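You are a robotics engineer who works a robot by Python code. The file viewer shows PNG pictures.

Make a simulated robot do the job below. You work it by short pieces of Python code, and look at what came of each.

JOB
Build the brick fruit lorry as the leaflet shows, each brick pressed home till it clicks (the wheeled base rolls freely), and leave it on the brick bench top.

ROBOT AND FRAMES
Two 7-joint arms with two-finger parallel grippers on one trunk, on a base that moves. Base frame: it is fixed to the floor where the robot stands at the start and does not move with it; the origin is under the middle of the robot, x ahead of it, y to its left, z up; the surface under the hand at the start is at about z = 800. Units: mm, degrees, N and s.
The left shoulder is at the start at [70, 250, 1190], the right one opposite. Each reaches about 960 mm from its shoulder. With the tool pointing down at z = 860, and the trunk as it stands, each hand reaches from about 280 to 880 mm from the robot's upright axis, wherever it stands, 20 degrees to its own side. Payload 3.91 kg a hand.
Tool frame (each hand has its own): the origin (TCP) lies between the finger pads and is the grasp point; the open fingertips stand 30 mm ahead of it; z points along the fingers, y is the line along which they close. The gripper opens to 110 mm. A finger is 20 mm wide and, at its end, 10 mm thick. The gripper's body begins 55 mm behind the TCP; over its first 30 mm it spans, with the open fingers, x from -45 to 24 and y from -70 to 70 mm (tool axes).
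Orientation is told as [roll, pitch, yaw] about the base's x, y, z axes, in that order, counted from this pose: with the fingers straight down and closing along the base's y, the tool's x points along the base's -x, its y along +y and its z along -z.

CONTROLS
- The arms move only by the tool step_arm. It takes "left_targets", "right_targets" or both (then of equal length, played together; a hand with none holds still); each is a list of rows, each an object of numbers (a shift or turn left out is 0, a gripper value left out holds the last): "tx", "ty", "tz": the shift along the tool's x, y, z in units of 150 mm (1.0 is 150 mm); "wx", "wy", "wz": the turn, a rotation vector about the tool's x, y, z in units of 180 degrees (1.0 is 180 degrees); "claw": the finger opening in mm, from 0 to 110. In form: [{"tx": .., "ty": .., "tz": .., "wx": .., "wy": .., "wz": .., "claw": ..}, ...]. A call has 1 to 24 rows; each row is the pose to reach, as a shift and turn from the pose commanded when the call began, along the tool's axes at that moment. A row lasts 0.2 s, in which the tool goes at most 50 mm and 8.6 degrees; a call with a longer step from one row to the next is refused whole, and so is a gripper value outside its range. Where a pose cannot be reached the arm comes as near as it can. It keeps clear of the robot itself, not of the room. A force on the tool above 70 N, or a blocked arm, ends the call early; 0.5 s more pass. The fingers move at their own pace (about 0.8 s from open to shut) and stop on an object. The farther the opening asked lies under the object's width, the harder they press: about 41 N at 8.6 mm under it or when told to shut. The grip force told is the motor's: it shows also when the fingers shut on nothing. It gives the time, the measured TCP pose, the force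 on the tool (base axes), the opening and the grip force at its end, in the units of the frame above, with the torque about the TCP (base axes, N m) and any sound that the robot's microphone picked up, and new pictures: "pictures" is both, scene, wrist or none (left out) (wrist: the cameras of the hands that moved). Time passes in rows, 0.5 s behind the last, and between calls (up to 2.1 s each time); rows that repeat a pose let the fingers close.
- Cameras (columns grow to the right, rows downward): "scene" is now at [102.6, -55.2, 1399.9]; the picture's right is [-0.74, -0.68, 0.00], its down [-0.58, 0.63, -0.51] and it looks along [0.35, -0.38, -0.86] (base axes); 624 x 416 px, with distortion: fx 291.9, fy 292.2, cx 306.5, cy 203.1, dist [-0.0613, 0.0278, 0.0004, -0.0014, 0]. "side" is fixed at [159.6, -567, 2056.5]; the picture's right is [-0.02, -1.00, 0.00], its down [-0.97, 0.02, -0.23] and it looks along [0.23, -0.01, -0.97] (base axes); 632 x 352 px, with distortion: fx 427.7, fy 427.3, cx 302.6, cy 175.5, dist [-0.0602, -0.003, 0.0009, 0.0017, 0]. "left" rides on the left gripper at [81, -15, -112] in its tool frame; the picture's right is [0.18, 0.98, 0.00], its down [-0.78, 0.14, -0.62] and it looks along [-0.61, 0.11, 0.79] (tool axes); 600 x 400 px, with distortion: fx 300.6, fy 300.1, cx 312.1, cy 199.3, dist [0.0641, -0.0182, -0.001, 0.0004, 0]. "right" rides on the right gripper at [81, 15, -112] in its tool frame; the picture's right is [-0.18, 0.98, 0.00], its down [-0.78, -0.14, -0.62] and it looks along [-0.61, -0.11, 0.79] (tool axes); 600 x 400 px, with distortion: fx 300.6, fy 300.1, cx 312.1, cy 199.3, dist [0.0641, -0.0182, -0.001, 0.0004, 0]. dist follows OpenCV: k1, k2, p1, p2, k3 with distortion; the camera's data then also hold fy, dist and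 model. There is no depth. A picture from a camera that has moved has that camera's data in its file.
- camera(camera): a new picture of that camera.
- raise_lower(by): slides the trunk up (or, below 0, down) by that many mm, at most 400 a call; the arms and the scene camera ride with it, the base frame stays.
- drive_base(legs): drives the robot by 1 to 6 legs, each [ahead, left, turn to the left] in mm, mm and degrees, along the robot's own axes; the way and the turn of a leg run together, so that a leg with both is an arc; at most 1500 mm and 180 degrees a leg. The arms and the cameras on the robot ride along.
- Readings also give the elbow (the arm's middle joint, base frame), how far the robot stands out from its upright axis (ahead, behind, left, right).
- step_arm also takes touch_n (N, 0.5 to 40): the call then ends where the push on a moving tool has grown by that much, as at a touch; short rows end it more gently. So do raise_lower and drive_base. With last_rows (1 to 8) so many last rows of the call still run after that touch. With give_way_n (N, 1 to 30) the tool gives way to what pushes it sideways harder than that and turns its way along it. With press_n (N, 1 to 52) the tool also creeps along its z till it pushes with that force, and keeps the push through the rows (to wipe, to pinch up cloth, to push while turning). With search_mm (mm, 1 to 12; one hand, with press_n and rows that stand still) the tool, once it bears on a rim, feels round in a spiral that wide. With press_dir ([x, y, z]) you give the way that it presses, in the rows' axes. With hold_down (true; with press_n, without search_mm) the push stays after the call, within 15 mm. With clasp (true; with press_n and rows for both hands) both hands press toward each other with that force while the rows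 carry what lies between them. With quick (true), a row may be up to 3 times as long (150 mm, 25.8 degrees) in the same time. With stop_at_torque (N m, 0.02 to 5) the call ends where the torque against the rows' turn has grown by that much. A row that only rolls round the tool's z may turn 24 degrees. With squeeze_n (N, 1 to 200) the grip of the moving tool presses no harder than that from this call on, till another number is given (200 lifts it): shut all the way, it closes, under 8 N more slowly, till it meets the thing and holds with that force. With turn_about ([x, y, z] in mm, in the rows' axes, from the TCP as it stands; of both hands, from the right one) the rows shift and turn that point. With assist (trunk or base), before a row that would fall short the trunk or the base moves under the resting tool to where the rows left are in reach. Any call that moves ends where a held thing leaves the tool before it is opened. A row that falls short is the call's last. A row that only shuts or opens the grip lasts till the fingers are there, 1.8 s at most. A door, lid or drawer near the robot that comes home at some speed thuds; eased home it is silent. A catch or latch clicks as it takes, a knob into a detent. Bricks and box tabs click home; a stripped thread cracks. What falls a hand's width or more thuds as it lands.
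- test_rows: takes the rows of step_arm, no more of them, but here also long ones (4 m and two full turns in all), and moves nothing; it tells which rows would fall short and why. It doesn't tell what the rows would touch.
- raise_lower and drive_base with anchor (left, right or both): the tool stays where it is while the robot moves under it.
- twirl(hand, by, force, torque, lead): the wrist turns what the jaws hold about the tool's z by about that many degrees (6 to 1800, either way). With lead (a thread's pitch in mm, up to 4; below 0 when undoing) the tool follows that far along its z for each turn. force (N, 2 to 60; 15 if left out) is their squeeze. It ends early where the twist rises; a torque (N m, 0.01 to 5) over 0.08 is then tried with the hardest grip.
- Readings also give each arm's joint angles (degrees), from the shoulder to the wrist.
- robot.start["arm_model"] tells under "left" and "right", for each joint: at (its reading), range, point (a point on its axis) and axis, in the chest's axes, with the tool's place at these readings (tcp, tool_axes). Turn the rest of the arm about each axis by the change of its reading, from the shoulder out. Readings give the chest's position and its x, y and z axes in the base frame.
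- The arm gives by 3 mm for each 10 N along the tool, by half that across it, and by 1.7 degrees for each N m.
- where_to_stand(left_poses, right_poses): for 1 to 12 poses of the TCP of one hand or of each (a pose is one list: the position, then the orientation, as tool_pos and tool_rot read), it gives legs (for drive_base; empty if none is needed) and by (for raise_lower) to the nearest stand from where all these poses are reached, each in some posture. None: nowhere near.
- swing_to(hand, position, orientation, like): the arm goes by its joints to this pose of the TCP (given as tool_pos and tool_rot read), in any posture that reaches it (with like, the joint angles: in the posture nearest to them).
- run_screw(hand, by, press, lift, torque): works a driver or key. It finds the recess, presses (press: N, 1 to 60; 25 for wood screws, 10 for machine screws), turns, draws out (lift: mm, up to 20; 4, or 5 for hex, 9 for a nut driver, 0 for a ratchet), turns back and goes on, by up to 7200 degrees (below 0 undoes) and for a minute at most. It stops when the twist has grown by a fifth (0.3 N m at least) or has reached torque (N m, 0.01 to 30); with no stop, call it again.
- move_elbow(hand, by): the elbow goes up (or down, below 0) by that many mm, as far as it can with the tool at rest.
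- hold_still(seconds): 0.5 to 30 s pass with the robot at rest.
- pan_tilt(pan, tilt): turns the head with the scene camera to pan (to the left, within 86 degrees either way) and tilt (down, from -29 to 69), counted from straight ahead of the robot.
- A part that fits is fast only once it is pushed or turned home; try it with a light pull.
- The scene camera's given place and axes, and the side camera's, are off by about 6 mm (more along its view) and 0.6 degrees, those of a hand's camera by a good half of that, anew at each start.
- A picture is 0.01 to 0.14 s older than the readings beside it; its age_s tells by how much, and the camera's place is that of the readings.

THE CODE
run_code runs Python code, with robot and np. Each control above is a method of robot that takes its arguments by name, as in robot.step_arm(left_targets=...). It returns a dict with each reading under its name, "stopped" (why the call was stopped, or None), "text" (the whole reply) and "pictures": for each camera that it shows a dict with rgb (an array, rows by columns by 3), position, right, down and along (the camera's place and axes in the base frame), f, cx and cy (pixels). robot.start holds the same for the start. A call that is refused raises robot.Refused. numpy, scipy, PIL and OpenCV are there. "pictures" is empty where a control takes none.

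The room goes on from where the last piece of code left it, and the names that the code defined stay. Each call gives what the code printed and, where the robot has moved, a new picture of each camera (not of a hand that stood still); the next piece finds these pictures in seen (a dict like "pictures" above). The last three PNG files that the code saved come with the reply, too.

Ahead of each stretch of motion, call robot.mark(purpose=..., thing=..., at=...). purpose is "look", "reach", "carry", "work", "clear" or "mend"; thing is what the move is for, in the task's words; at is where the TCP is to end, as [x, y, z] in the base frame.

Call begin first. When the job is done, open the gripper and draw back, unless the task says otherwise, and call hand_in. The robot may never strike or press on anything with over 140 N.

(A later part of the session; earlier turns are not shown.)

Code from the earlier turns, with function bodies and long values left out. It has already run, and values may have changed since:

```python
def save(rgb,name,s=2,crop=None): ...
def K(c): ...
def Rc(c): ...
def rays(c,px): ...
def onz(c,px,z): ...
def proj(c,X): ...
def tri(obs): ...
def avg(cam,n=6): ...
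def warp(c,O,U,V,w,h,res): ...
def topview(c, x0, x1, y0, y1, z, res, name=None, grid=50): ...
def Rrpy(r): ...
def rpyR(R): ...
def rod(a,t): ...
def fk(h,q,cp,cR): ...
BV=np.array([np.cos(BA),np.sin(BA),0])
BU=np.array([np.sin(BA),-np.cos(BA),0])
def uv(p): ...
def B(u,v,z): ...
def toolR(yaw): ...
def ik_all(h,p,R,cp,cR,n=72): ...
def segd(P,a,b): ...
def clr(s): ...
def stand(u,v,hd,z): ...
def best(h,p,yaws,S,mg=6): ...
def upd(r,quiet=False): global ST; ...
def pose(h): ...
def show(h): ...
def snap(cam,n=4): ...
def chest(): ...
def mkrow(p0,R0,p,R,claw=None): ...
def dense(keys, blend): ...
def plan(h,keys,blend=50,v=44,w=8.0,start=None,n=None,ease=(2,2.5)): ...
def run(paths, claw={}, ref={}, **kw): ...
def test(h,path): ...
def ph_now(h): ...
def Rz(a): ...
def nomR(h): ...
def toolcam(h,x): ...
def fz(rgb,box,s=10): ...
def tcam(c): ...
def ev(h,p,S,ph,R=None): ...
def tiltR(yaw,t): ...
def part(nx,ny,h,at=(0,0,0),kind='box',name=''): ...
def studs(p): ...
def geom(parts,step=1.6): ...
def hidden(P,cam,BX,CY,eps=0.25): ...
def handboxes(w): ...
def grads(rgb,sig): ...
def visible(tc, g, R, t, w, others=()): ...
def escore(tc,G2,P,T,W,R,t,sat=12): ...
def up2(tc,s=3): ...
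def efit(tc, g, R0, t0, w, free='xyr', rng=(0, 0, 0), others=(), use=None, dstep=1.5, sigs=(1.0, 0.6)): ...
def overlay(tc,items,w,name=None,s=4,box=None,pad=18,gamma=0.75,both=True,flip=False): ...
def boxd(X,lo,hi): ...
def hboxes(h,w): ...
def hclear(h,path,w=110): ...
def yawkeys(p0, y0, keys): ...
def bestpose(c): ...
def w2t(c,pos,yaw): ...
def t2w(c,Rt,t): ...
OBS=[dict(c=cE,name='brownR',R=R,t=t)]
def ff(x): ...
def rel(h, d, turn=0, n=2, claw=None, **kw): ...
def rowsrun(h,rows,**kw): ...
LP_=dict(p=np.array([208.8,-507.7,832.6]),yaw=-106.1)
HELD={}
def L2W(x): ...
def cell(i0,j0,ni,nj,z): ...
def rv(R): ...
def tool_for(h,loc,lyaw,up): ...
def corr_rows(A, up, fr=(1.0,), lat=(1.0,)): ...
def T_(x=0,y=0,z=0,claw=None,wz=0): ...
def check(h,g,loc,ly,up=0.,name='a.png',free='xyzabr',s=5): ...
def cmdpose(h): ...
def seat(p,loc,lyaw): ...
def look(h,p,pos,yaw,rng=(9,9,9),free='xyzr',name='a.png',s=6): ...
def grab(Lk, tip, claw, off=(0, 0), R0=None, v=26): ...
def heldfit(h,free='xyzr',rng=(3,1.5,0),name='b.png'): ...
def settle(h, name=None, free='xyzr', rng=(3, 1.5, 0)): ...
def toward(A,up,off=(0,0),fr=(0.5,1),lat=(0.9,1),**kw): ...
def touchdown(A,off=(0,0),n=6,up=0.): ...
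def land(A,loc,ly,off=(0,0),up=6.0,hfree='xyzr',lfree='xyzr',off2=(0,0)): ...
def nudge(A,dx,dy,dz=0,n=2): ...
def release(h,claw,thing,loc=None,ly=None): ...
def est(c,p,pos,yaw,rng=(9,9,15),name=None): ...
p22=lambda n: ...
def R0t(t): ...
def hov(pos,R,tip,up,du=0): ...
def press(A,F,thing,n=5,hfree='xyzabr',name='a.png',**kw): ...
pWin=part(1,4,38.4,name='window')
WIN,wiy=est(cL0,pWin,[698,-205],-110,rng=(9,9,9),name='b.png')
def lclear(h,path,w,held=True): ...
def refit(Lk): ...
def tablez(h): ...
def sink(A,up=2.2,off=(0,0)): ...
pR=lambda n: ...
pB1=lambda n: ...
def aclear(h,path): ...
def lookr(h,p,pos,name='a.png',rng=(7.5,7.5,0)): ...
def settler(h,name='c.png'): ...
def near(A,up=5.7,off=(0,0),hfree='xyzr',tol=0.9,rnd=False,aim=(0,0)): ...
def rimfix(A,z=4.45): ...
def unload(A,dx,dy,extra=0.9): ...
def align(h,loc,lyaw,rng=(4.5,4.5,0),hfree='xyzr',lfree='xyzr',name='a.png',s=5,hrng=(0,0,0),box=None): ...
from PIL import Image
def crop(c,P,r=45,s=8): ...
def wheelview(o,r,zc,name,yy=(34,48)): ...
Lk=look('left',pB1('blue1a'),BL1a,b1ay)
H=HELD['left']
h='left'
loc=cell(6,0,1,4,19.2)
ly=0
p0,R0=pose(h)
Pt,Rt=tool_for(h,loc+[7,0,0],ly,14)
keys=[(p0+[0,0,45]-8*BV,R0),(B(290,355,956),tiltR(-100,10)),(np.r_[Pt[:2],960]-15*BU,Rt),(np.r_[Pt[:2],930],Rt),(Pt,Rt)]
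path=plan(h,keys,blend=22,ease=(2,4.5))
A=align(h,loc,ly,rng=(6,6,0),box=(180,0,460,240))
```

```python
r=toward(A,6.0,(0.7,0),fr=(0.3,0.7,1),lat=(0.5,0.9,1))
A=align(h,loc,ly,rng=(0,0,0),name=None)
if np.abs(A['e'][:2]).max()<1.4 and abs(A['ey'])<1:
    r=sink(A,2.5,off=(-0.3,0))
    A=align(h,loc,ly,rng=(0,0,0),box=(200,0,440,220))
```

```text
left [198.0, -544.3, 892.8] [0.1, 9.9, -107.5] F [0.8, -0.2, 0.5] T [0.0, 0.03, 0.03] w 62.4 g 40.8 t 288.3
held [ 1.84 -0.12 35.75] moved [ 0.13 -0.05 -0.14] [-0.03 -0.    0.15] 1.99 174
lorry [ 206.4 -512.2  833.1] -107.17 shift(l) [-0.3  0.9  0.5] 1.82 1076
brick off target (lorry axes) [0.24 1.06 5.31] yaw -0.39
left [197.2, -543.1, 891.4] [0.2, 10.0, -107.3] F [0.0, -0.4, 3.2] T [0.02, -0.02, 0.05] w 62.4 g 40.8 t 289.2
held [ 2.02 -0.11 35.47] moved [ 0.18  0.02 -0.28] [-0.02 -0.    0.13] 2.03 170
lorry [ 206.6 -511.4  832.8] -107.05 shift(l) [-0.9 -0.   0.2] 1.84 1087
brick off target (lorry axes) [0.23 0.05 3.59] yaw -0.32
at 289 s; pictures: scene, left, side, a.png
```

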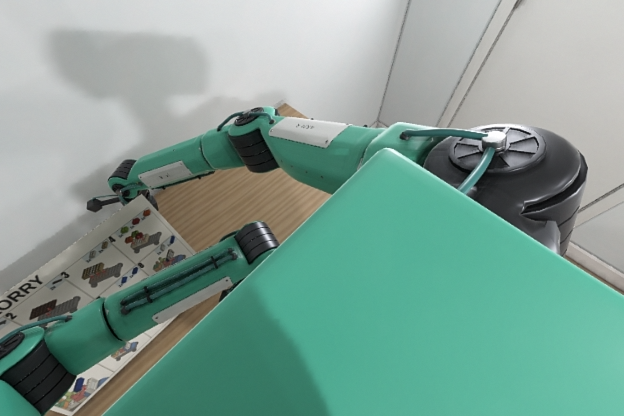

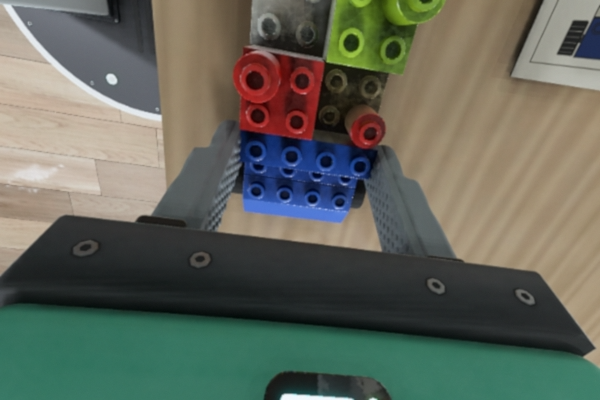

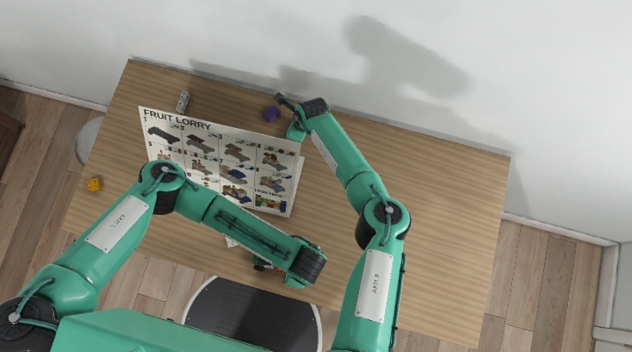

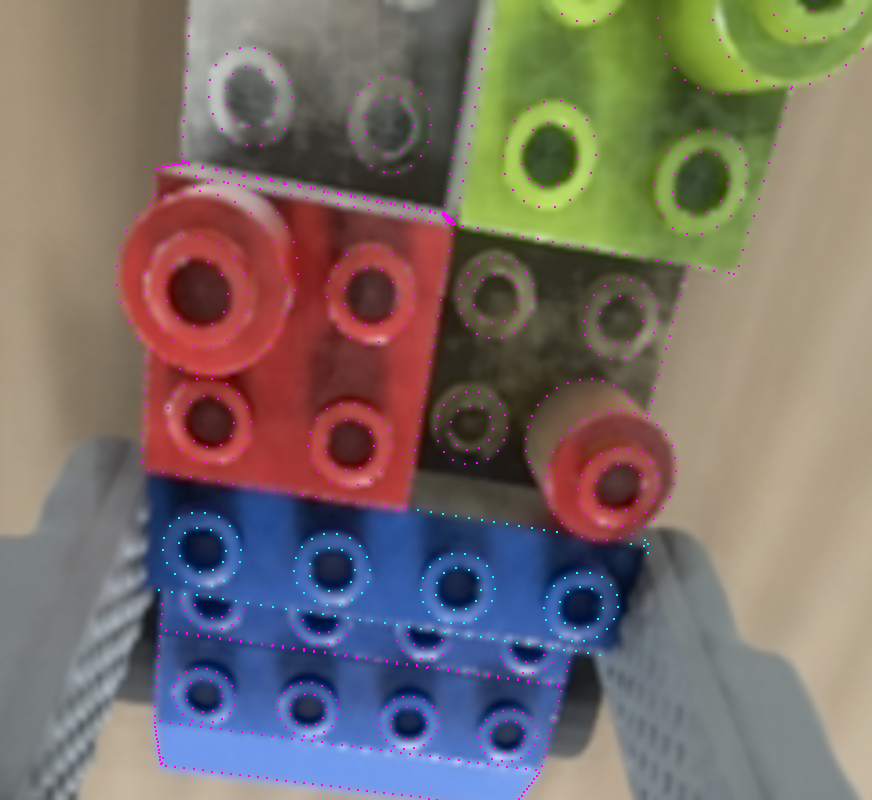

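```python
A=press(A,25,'blue 1x4 brick',n=5,box=None) if False else press(A,25,'blue 1x4 brick',n=5,name=None);print(A['click'])
```

```text
['heard: click']
left [195.6, -543.7, 886.8] [0.3, 9.8, -107.2] F [-1.4, -0.1, 24.3] T [0.11, -0.03, 0.02] w 62.4 g 41.0 t 290.4
held [ 1.14e+00 -3.00e-02  3.56e+01] moved [-0.88  0.07  0.13] [-0.17 -1.95 -0.02] 2.09 166
lorry [ 205.5 -512.7  832.5] -107.11 shift(l) [ 1.5 -0.6 -0.1] 1.86 1099
brick off target (lorry axes) [ 1.09  0.12 -0.31] yaw -0.1
True
at 291 s; pictures: scene, left, side
```

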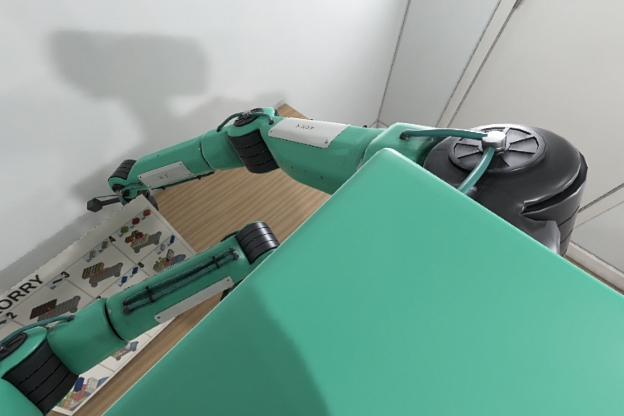

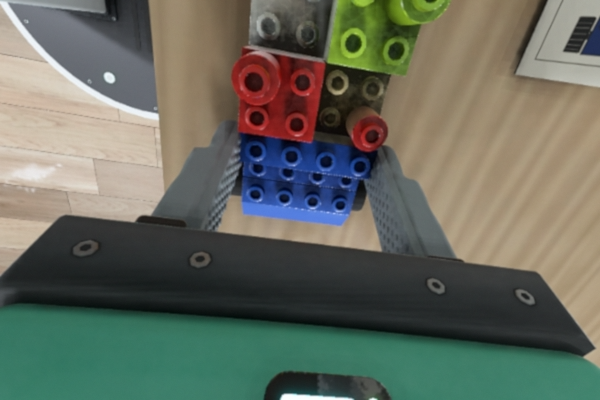

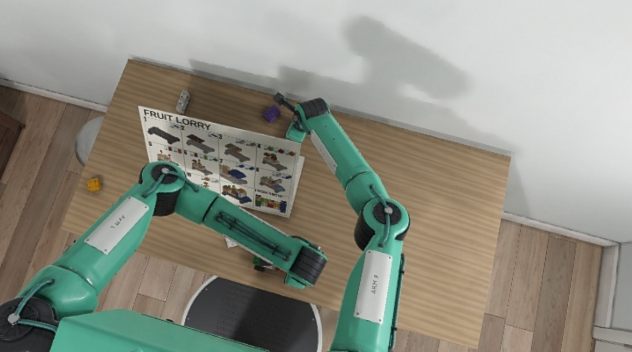

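```python
W=Image.new('RGB',(1440,720));k=0
for n in ['cWin','cFar','cFar2','cFar3','cL0','cRed','cT','cB2']:
    c=globals()[n];P=np.r_[WIN[:2],820.];u=proj(c,P[None])[0];d=np.dot(P-c['position'],c['along'])
    if d>0 and 0<u[0]<c['rgb'].shape[1] and 0<u[1]<c['rgb'].shape[0] and k<2:
        print(n,u.round(),round(d),uv(np.array(c['position'])).round(),c['position'][2]);r=int(300*55/d)
        W.paste(Image.fromarray(np.asarray(c['rgb']).astype(np.uint8)).crop((int(u[0])-r,int(u[1])-r,int(u[0])+r,int(u[1])+r)).resize((720,720),Image.LANCZOS),(720*k,0));k+=1
W.save('b.png')
for yw in (wiy,wiy+180):
  for t in (-20,-15,-10,0,10,15,20):
    R=tiltR(yw,t);P=hov(WIN,R,24,0)
    print(round(yw),t,[ev('left',P,chest(),ph,R) for ph in (90,120,150)],end=' ');hclear('left',[(P,R)],80)
```

```text
cWin [192. 211.] 235 [-164.  665.] 999.6
cFar [195. 360.] 498 [572. 670.] 983.5
-108 -20 [(83, 39), (73, 39), (56, 30)] leaflet 85 at 0 / 1 wall 42
-108 -15 [(73, 43), (61, 39), (44, 30)] leaflet 78 at 0 / 1 wall 43
-108 -10 [(62, 45), (48, 39), (31, 29)] leaflet 76 at 0 / 1 wall 43
-108 0 [(41, 48), (21, 36), (8, 28)] leaflet 75 at 0 / 1 wall 43
-108 10 [(29, 44), (4, 33), (4, 27)] leaflet 73 at 0 / 1 wall 44
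-108 15 [(27, 42), (3, 32), (3, 26)] leaflet 73 at 0 / 1 wall 44
-108 20 [(23, 40), (3, 30), (3, 25)] leaflet 73 at 0 / 1 wall 44
72 -20 [(23, 40), (3, 30), (3, 25)] leaflet 73 at 0 / 1 wall 44
72 -15 [(27, 42), (3, 32), (3, 26)] leaflet 73 at 0 / 1 wall 44
72 -10 [(29, 44), (4, 33), (4, 27)] leaflet 73 at 0 / 1 wall 43
72 0 [(41, 48), (21, 36), (8, 28)] leaflet 75 at 0 / 1 wall 43
72 10 [(62, 45), (48, 39), (31, 29)] leaflet 76 at 0 / 1 wall 42
72 15 [(73, 43), (61, 39), (44, 30)] leaflet 78 at 0 / 1 wall 42
72 20 [(83, 39), (73, 39), (56, 30)] leaflet 85 at 0 / 1 wall 42
at 291 s; pictures: b.png
```

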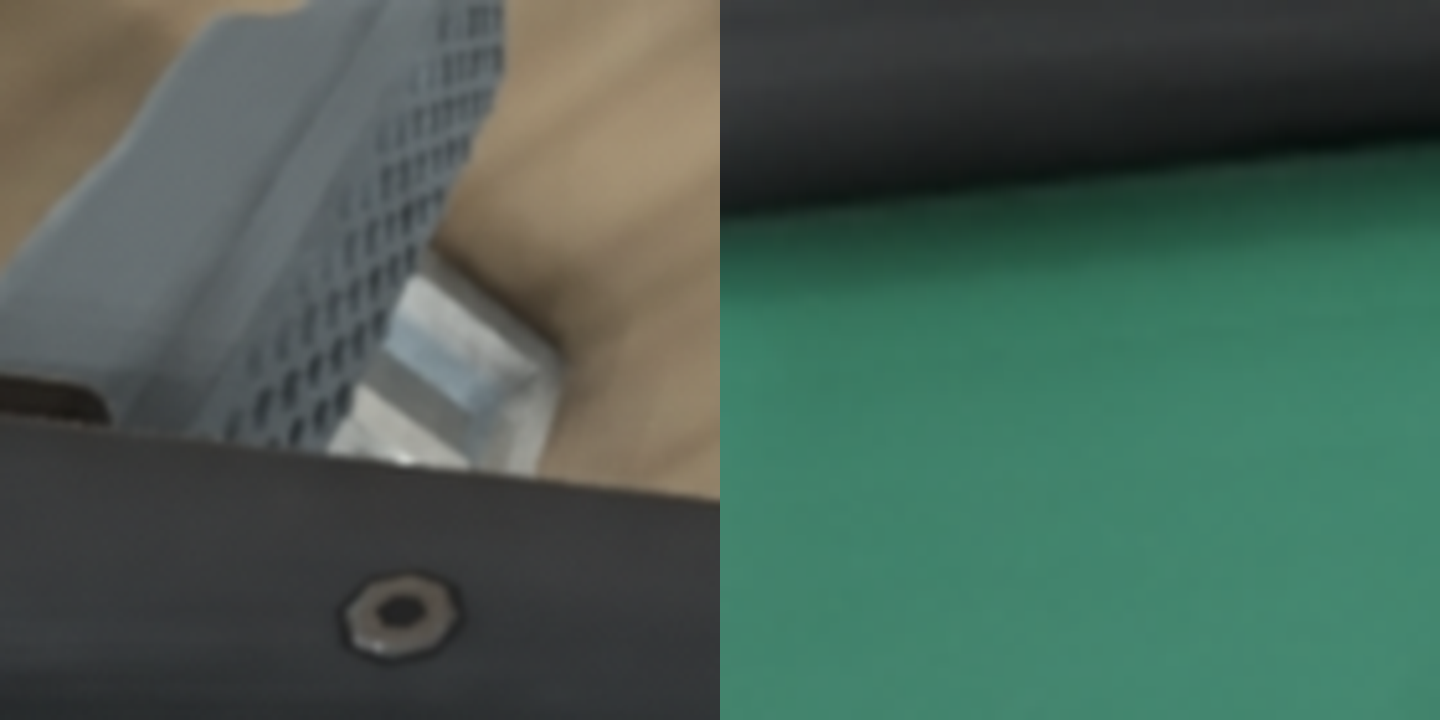

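```python
p0,R0=pose('left')
Rg=tiltR(wiy,-20);Ph=hov(WIN,Rg,25,45,du=-10)
def keysW(p0,R0): return [(p0+[0,0,70],R0),(B(300,350,965),tiltR(-107,0)),(B(-75,400,965),tiltR(-107,-15)),(B(-95,600,945),Rg),(B(-60,715,915),Rg),(Ph,Rg)]
path=plan('left',keysW(p0,R0),blend=70,ease=(2,3))
print(len(path));hclear('left',path,84);aclear('left',path[::2]+[path[-1]]);lclear('left',path,76,held=False);test('left',path)
print([tuple(int(x) for x in uv(p).round())+(int(p[2]),) for p,R in path])
print([[ev('left',p,chest(),ph,R) for ph in (120,150)] for p,R in path[10::2]])
```

```text
24
leaflet 59 at 15 / 24 wall 42
arm axis to leaflet [190, 187, 206, 256, 245, 235, 228, 219, 178, 161, 140, 100, 93]
lorry clearance hand 6.5 brick 99.0 at 0 / 70
every row is in reach
[(468, 339, 903), (462, 339, 939), (424, 342, 957), (381, 345, 961), (338, 348, 962), (295, 352, 964), (252, 357, 964), (209, 362, 965), (166, 368, 965), (123, 374, 965), (80, 379, 965), (37, 385, 965), (-6, 391, 964), (-47, 405, 964), (-74, 437, 961), (-83, 479, 957), (-87, 522, 952), (-90, 565, 947), (-88, 608, 941), (-80, 649, 932), (-66, 689, 921), (-45, 717, 909), (-24, 722, 901), (-16, 724, 898)]
[[(235, 13), (235, 2)], [(228, 19), (228, 0)], [(219, 21), (219, 0)], [(178, 24), (178, 4)], [(161, 27), (156, 10)], [(140, 31), (120, 18)], [(100, 35), (78, 23)]]
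at 291 s; pictures: scene, side
```

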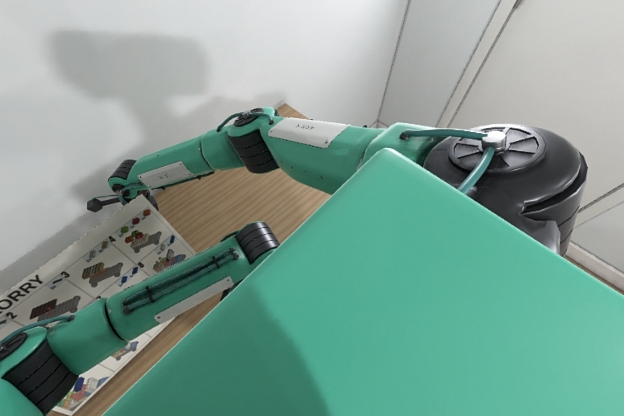

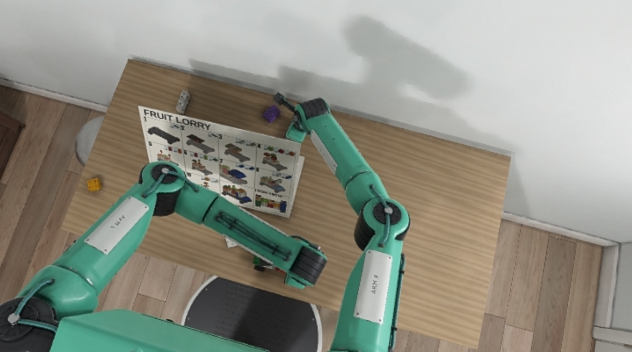

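```python
release('left',76,'blue 1x4 brick',loc,ly)
p0,R0=pose('left')
path=plan('left',keysW(p0,R0),blend=70,ease=(2,3))
robot.mark(purpose='reach',thing='white window 1x4',at=Ph.round().tolist())
r=run({'left':path},claw={'left':[76,76,76,84]})
print(ph_now('left'))
Lk=look('left',pWin,WIN,wiy,rng=(12,12,9))
```

```text
left [195.5, -543.4, 884.4] [0.2, 9.9, -107.3] F [-0.5, 0.7, 0.0] T [0.0, -0.03, -0.03] w 76.2 g 0.0 t 291.4
["left joints allow a turn about the tool's z of: [80.0, -270.0]"]
left [698.4, -185.2, 898.2] [0.0, -19.8, -107.8] F [0.0, -0.4, 0.6] w 84.3 g 0.1 q [64.9, 40.4, -89.4, 52.3, 105.9, -63.3, -87.8] el [408.9, 25.3, 1235.7] chest [-67.6, -347.9, 1369.2] t 297.3
(np.float64(83.0), 112)
brick in tool [16.62  3.6  99.13] world [ 696.  -202.2  799.9] -107.41 score 1.99 282
at 297 s; pictures: scene, left, side, a.png
```

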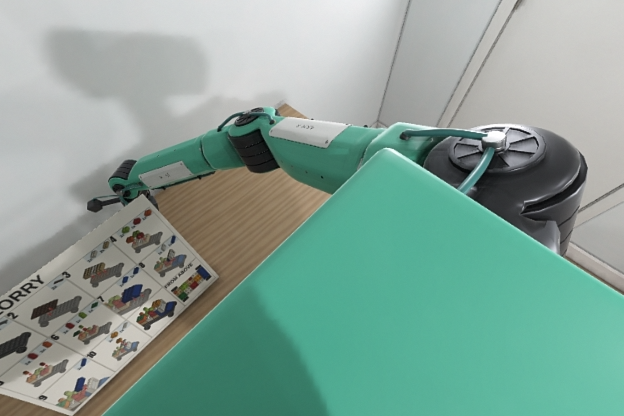

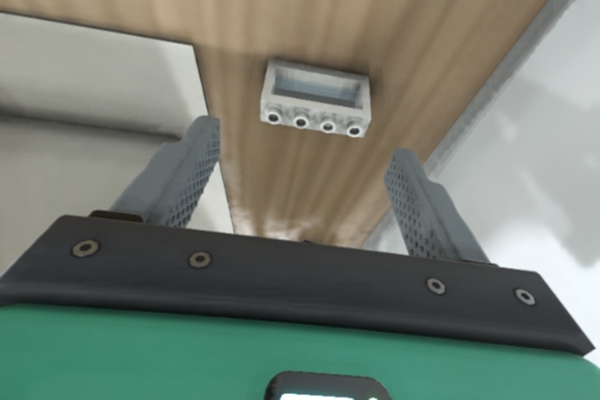

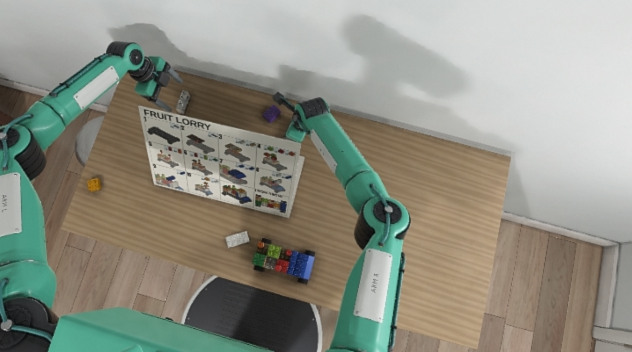

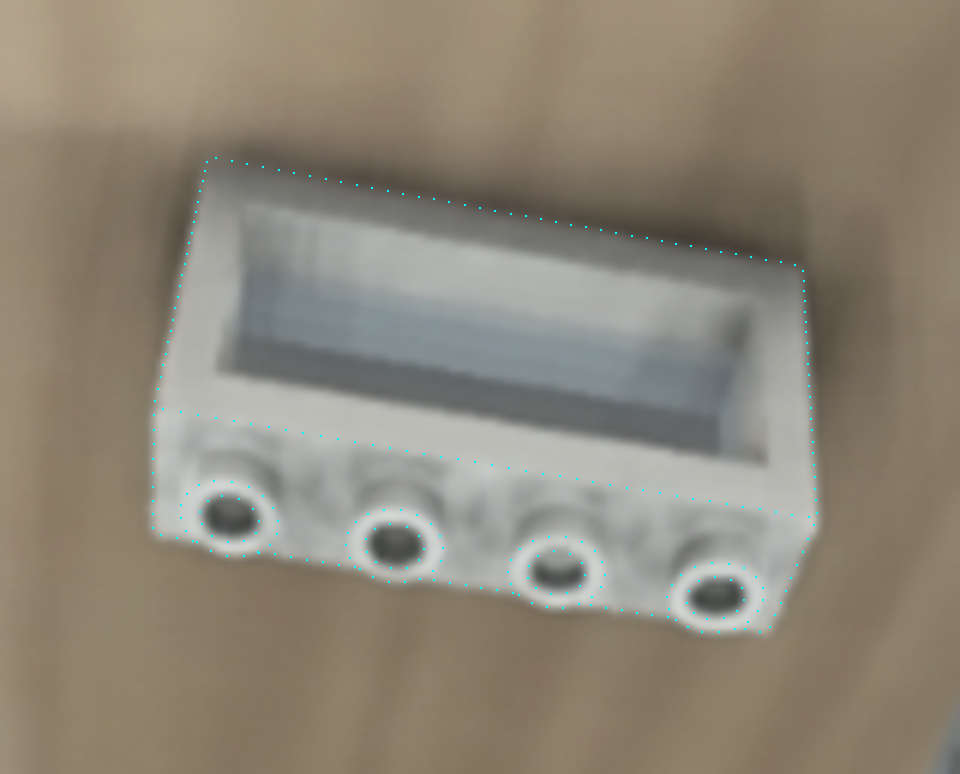

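```python
refit(Lk)
r=grab(Lk,25,50,off=(2.2,0),R0=R0t(-20))
settle('left',name='a.png')
H=HELD['left'];print('fingertip in brick frame',(H['R'].T@(np.array([0,0,30.])-H['t'])).round(2))
```

```text
refit [17.03  3.53 98.08] [ 696.2 -201.5  800.7] -107.56
leaflet 72 at 0 / 4 wall 41
left [700.8, -193.3, 854.8] [0.0, -20.2, -107.6] F [-0.3, -0.3, -0.1] T [0.0, -0.02, 0.01] w 62.5 g 41.4 t 299.0
held [ 9.2  -0.09 54.48] moved [-1.42 -0.09  1.74] [0.03 0.27 0.07] 1.97 233
fingertip in brick frame [ 0.14  0.09 26.15]
at 299 s; pictures: scene, left, side, a.png
```

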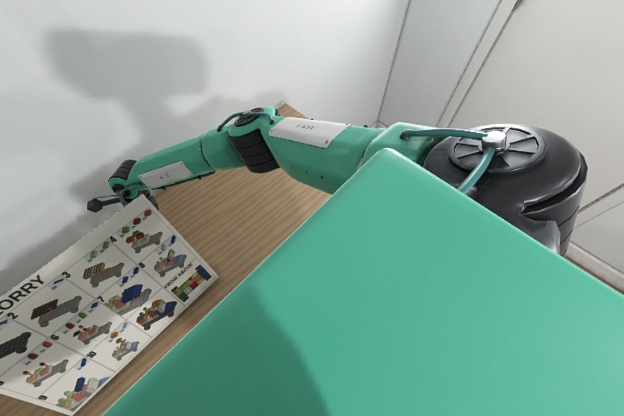

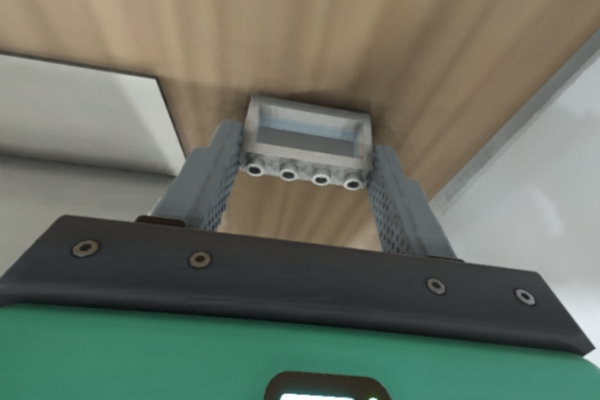

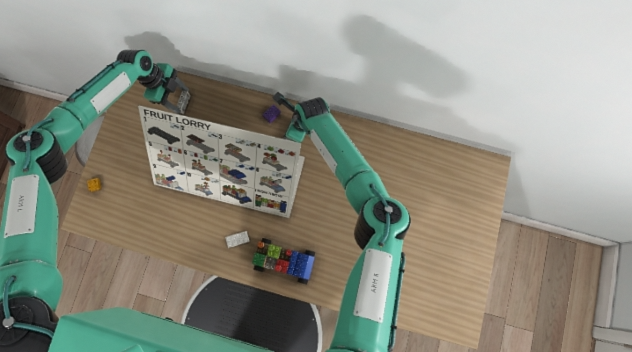

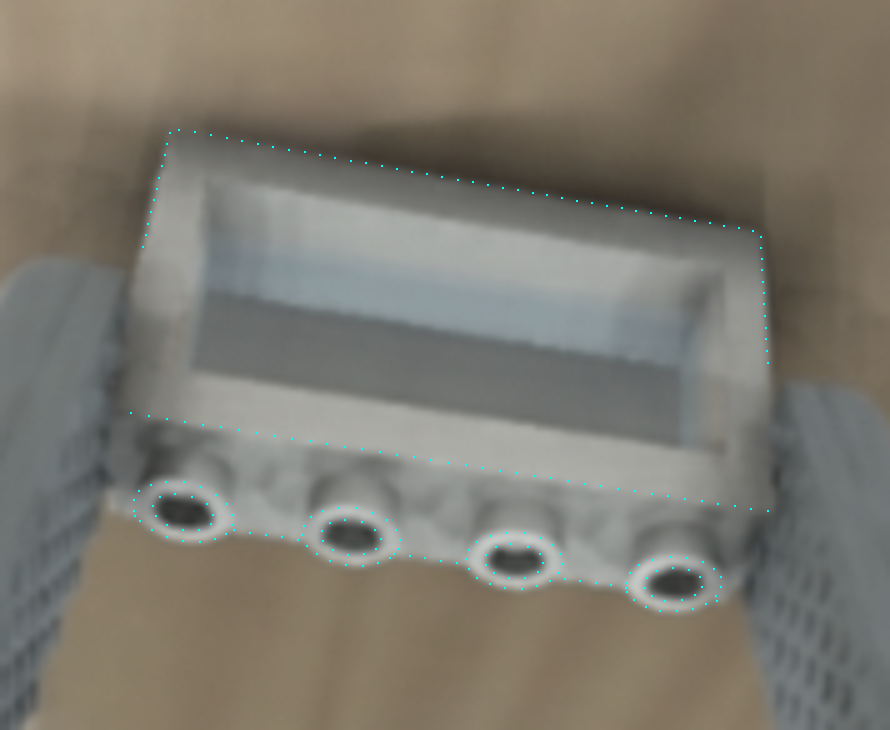

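```python
h='left';loc=cell(7,0,1,4,19.2);ly=0
p0,R0=pose(h)
Pt,Rt=tool_for(h,loc+[7,0,0],ly,14)
keys=[(p0+[0,0,35]-10*BU,R0),(B(-70,705,925),R0),(B(-95,590,950),R0),(B(-75,400,972),Rt),(B(300,345,975),Rt),(np.r_[Pt[:2],975]-15*BU,Rt),(np.r_[Pt[:2],948],Rt),(Pt,Rt)]
path=plan(h,keys,blend=45,ease=(2,4.5))
print(len(path));hclear(h,path,64);lclear(h,path,62);aclear(h,path[:10]);test(h,path)
print([tuple(int(x) for x in uv(p).round())+(int(p[2]),) for p,R in path])
```

```text
26
leaflet 61 at 7 / 26 wall 39
lorry clearance hand 16.9 brick 7.1 at 73 / 76
arm axis to leaflet [92, 118, 148, 161, 163, 169, 179, 196, 220, 242]
every row is in reach
[(-13, 727, 870), (-34, 720, 899), (-64, 700, 921), (-79, 663, 934), (-88, 622, 942), (-92, 581, 950), (-90, 539, 955), (-85, 497, 960), (-81, 455, 965), (-69, 414, 970), (-33, 394, 972), (9, 388, 972), (51, 382, 973), (93, 375, 973), (135, 369, 973), (177, 363, 974), (220, 357, 974), (262, 351, 974), (304, 346, 974), (347, 343, 975), (389, 342, 975), (432, 340, 974), (463, 339, 963), (472, 339, 940), (472, 339, 925), (472, 339, 920)]
at 299 s; pictures: scene, side
```

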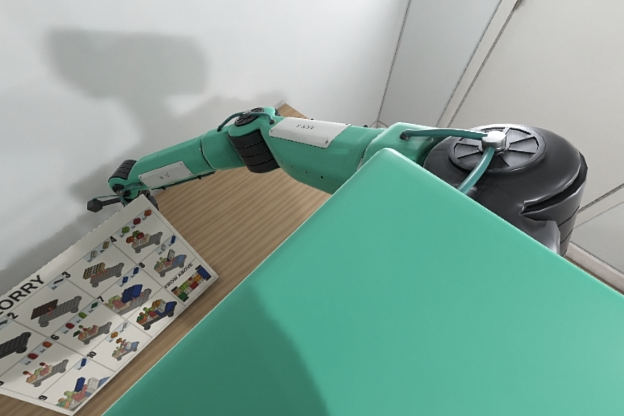

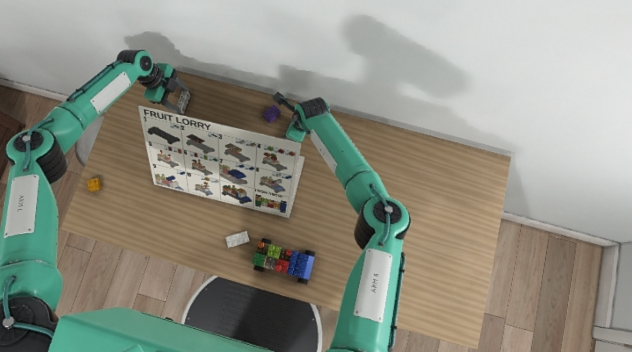

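```python
keys=[(p0+[0,0,35]-10*BU,R0),(B(-62,700,925),R0),(B(-85,590,950),R0),(B(-62,405,972),Rt),(B(300,345,975),Rt),(np.r_[Pt[:2],975]-15*BU,Rt),(np.r_[Pt[:2],948],Rt),(Pt,Rt)]
path=plan(h,keys,blend=45,ease=(2,4.3),v=47.5)
print(len(path));hclear(h,path,64);lclear(h,path,62)
assert len(path)<=24
robot.mark(purpose='carry',thing='white window 1x4',at=tool_for(h,loc,ly,0)[0].round().tolist())
r=run({h:path})
A=align(h,loc,ly,rng=(6,6,0),box=(160,0,480,240))
```

```text
23
leaflet 49 at 6 / 23 wall 39
lorry clearance hand 16.9 brick 7.1 at 65 / 67
["left joints allow a turn about the tool's z of: [260.0, -210.0]"]
left [195.1, -549.4, 918.9] [-0.1, -20.3, -106.9] F [-0.1, 0.5, -0.6] w 62.5 g 41.3 q [49.6, 12.1, -97.4, 110.8, 43.4, -70.4, 11.4] el [369.1, -151.9, 1108.2] chest [-68.5, -349.0, 1366.8] t 304.6
held [ 9.03 -0.   55.03] moved [-0.17  0.09  0.54] [ 0.04 -0.    0.1 ] 1.86 233
lorry [ 204.3 -510.   832.6] -106.84 shift(l) [-2.2 -1.9 -0. ] 1.91 598
brick off target (lorry axes) [10.54  1.88 12.29] yaw -0.25
at 305 s; pictures: scene, left, side, a.png
```

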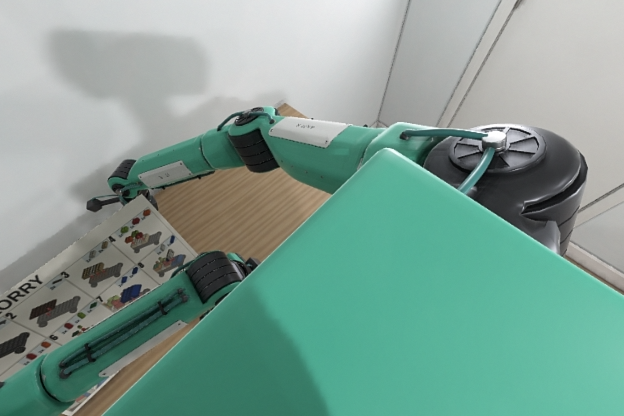

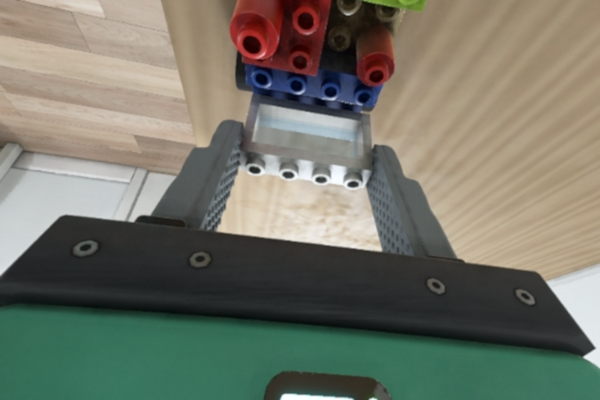

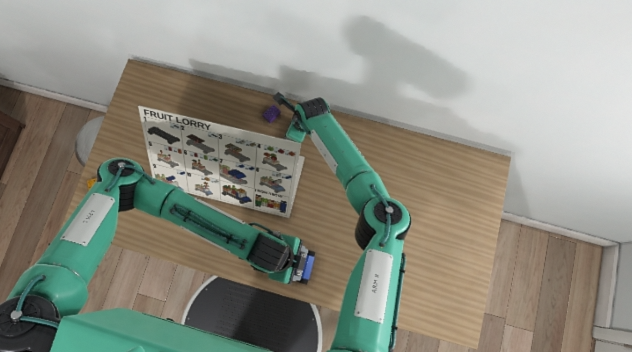

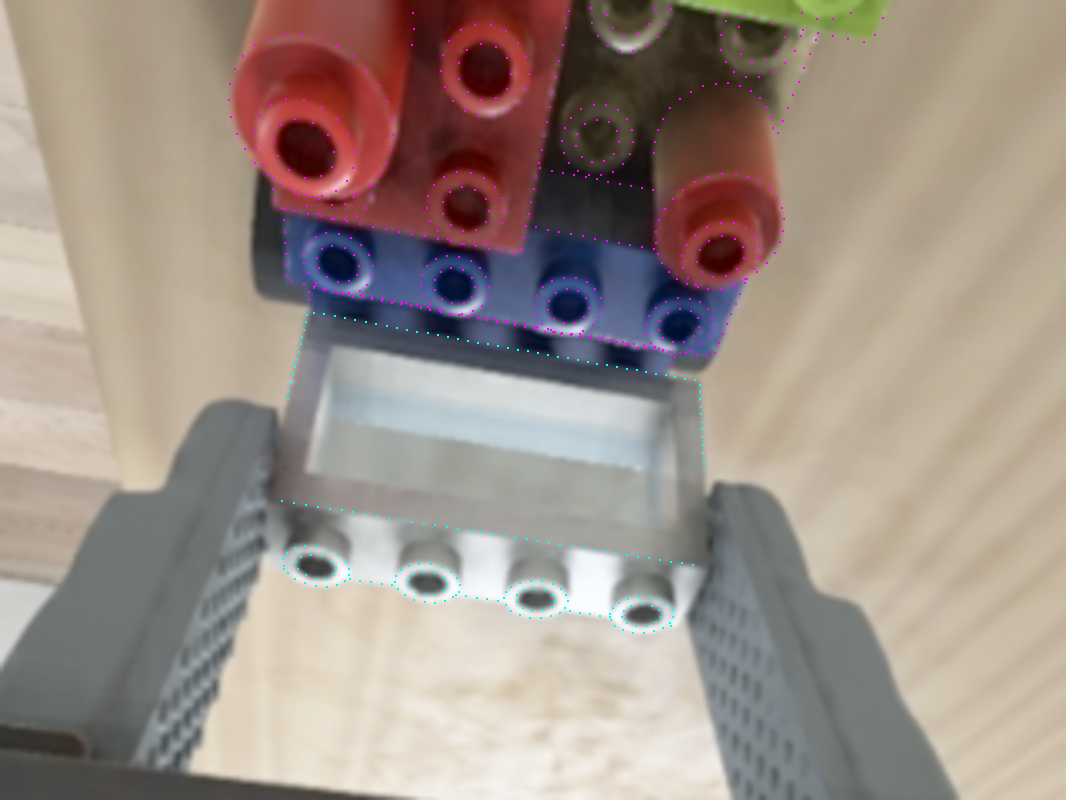

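```python
r=toward(A,6.2,(0.8,0),fr=(0.3,0.7,1),lat=(0.5,0.9,1))
A=align(h,loc,ly,rng=(0,0,0),hfree='xyr',box=(200,0,440,220))
```

```text
left [195.4, -540.2, 914.5] [-0.1, -20.3, -106.9] F [-0.8, -0.1, -0.2] T [-0.01, -0.03, -0.03] w 62.5 g 40.6 t 305.5
held [9.050e+00 3.000e-02 5.502e+01] moved [ 0.02  0.04 -0.01] [-0.01  0.   -0.02] 1.91 179
lorry [ 205.1 -510.7  831.5] -106.76 shift(l) [ 0.5  1.  -1.1] 1.85 652
brick off target (lorry axes) [ 0.82 -0.79  7.52] yaw -0.2
at 306 s; pictures: scene, left, side, a.png
```

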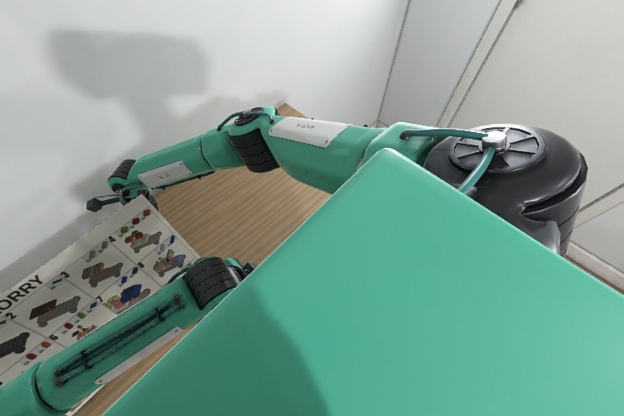

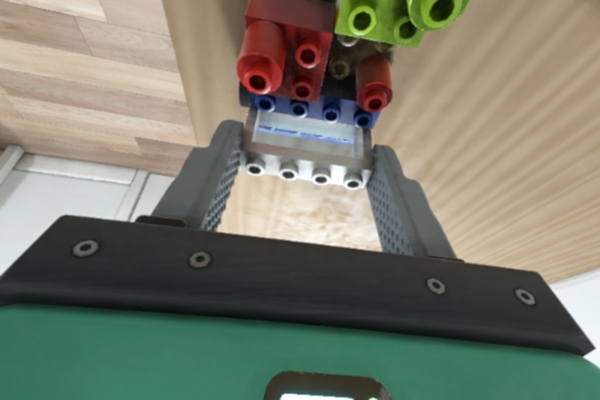

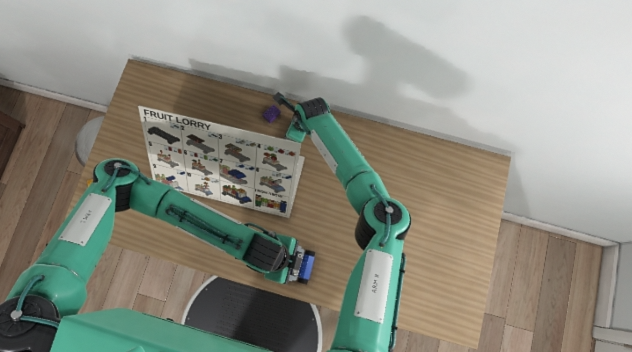

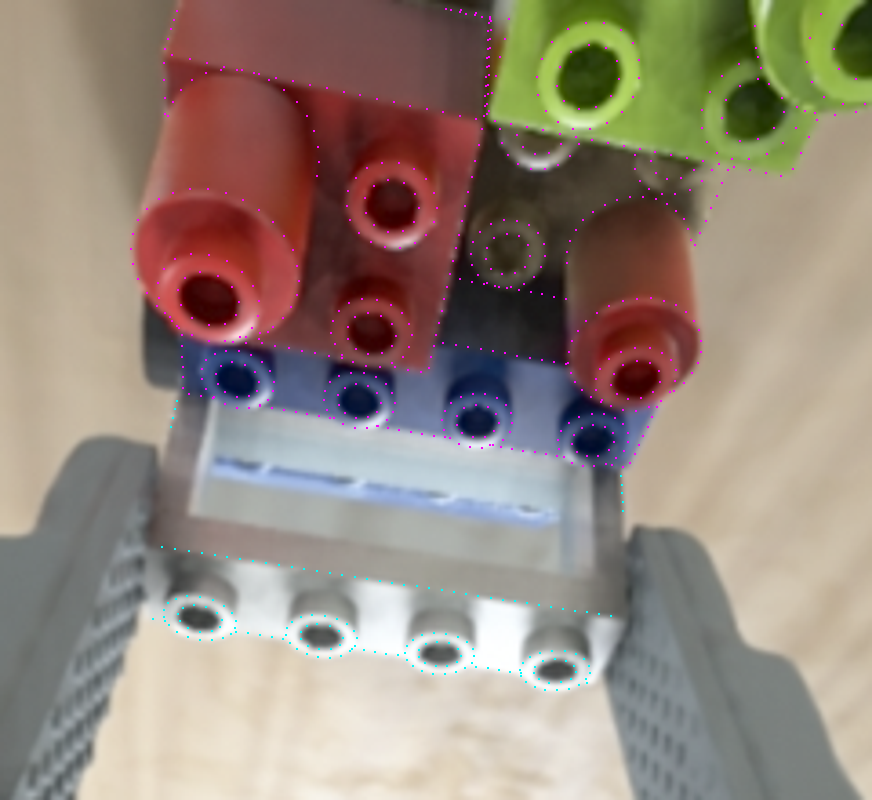

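```python
r=sink(A,2.5,off=(-0.4,0))
A=align(h,loc,ly,rng=(0,0,0),hfree='xyr',name=None)
```

```text
left [195.8, -537.9, 909.8] [-0.1, -20.5, -106.5] F [0.6, -0.4, 1.4] T [-0.03, -0.04, -0.04] w 62.5 g 41.5 t 306.6
held [9.060e+00 2.000e-02 5.501e+01] moved [ 0.01 -0.02 -0.  ] [-0.01  0.   -0.03] 1.91 174
lorry [ 205.  -509.1  831.5] -106.89 shift(l) [-1.5 -0.5 -1.1] 1.83 678
brick off target (lorry axes) [0.87 0.04 3.3 ] yaw 0.37
at 307 s; pictures: scene, left, side
```

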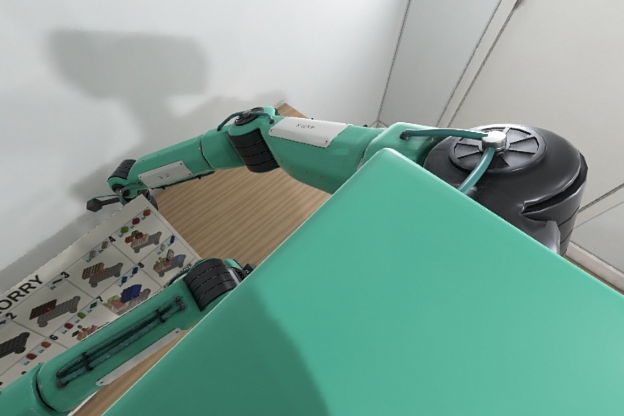

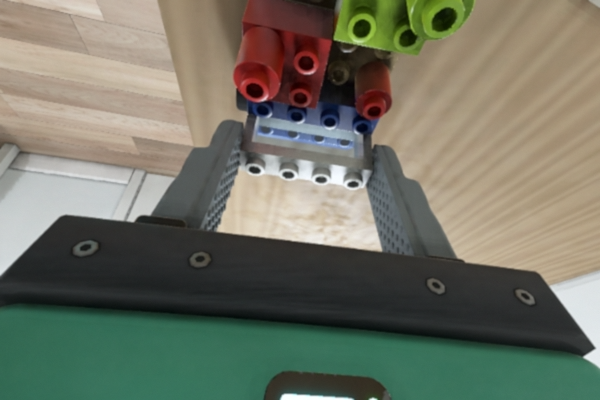

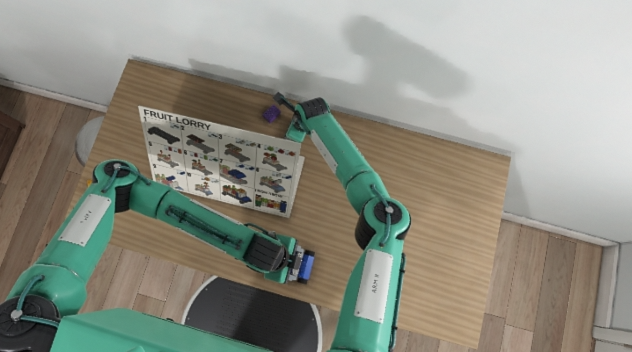

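```python
A=press(A,25,'white window 1x4',n=6,hfree='xyzr');print(A['click'])
```

```text
['heard: click']
left [196.5, -538.0, 905.1] [0.0, -21.1, -106.5] F [1.3, -1.7, 25.9] T [-0.06, 0.1, -0.01] w 62.5 g 40.7 t 308.1
held [ 9.37 -0.09 54.52] moved [ 0.31 -0.11 -0.49] [-0.03  0.   -0.09] 1.93 169
lorry [ 205.2 -510.1  831.4] -106.85 shift(l) [ 0.9  0.4 -1.2] 1.85 693
brick off target (lorry axes) [ 0.62 -0.09  0.06] yaw 0.35
True
at 308 s; pictures: scene, left, side, a.png
```

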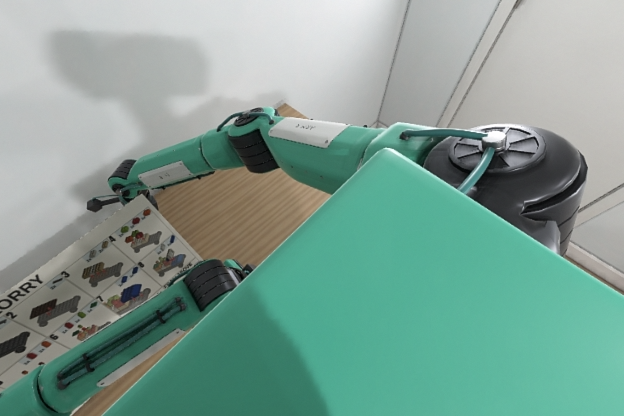

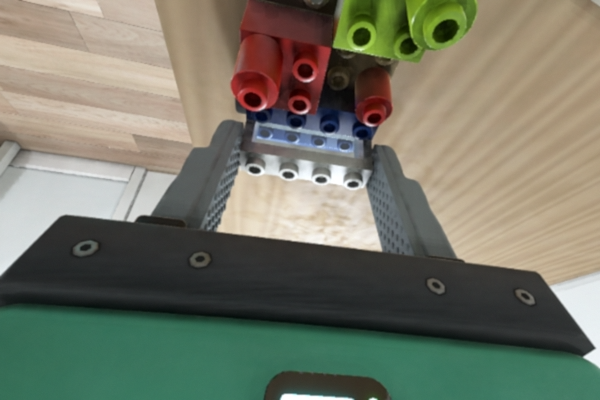

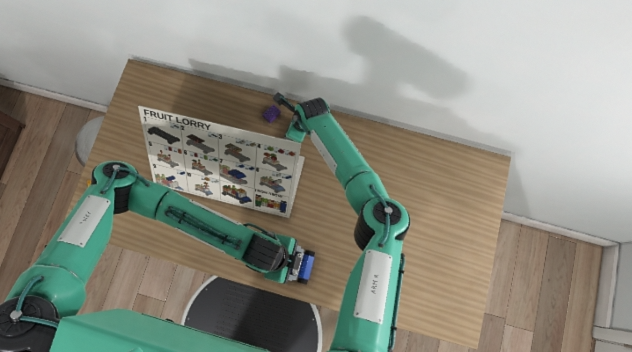

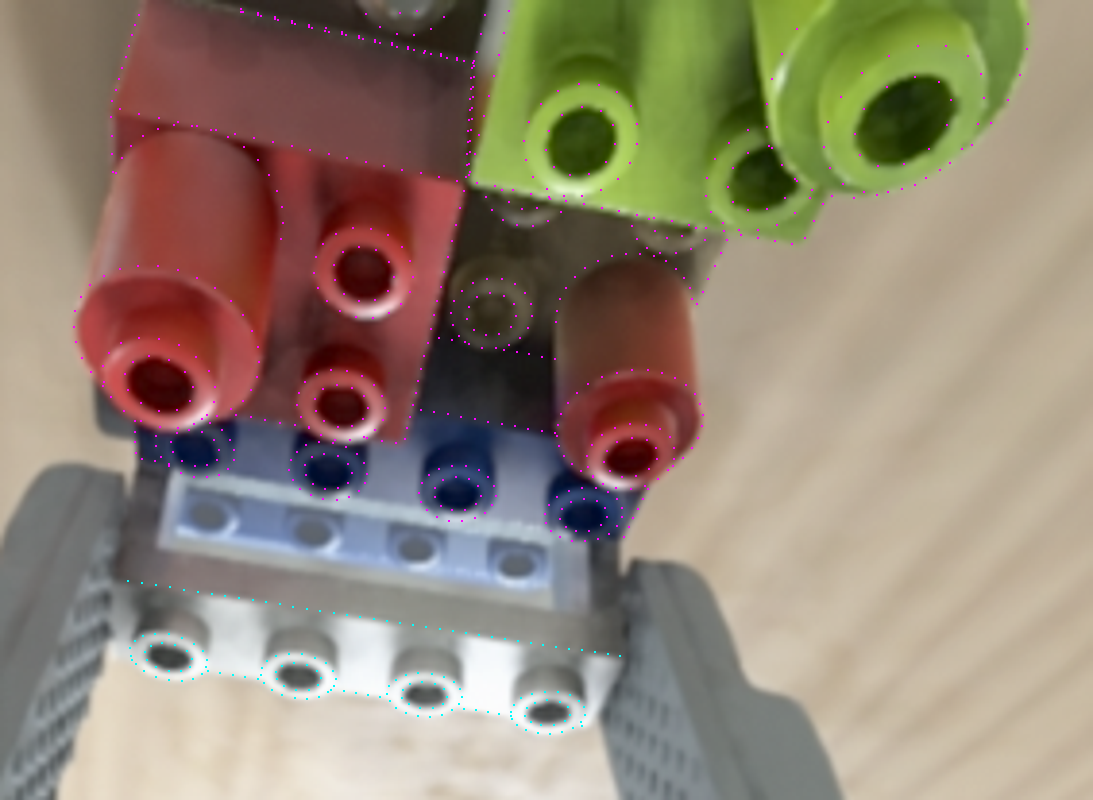

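```python
pW=part(2,4,6.4,name='whiteplate');pY=p22('yellow')
cand=[o for o in OBS if o['name']=='lorry']
o=cand[1];WP,wpy=est(o['c'],pW,[268,-380],-165,rng=(12,12,12),name='a.png')
o=cand[len(cand)//3];WP2,wpy2=est(o['c'],pW,WP,wpy,rng=(6,6,6))
print(uv(LP_['p']))
for yw,w in ((wpy+90,46),(wpy,78),(wpy-90,46),(wpy+180,78)):
    R=toolR(yw);P=hov(WP,R,1.2,0);print(round(yw),end=' ');lclear('right',[(P,R),(P+[0,0,20],R)],w,held=False);hclear('right',[(P,R)],w)
cs=snap('side') if False else seen['side']
YE=np.ravel(onz(cs,np.array([[95,184.5]]),815));print(YE,uv(YE))
Image.fromarray(np.asarray(robot.camera(camera='side')['pictures']['side']['rgb']).astype(np.uint8)).crop((60,150,130,220)).resize((700,700),Image.LANCZOS).save('b.png')
```

```text
whiteplate [ 271.7 -377.3  800.7] [287. 366.] -164.8 2.18 411
whiteplate [ 275.9 -369.9  800.7] [279. 368.] -170.8 nan 0
[433.1672488  338.59002484]
-75 lorry clearance hand 0.0 brick 99.0 at 0 / 4
leaflet 44 at 0 / 1 wall 389
-165 lorry clearance hand 5.0 brick 99.0 at 0 / 4
leaflet 35 at 0 / 1 wall 355
-255 lorry clearance hand 9.5 brick 99.0 at 0 / 4
leaflet 52 at 0 / 1 wall 400
15 lorry clearance hand 12.9 brick 99.0 at 0 / 4
leaflet 51 at 0 / 1 wall 397
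[439.21699656  54.10955531 815.        ] [-173.78864191  406.98516188]
at 308 s; pictures: a.png, b.png
```

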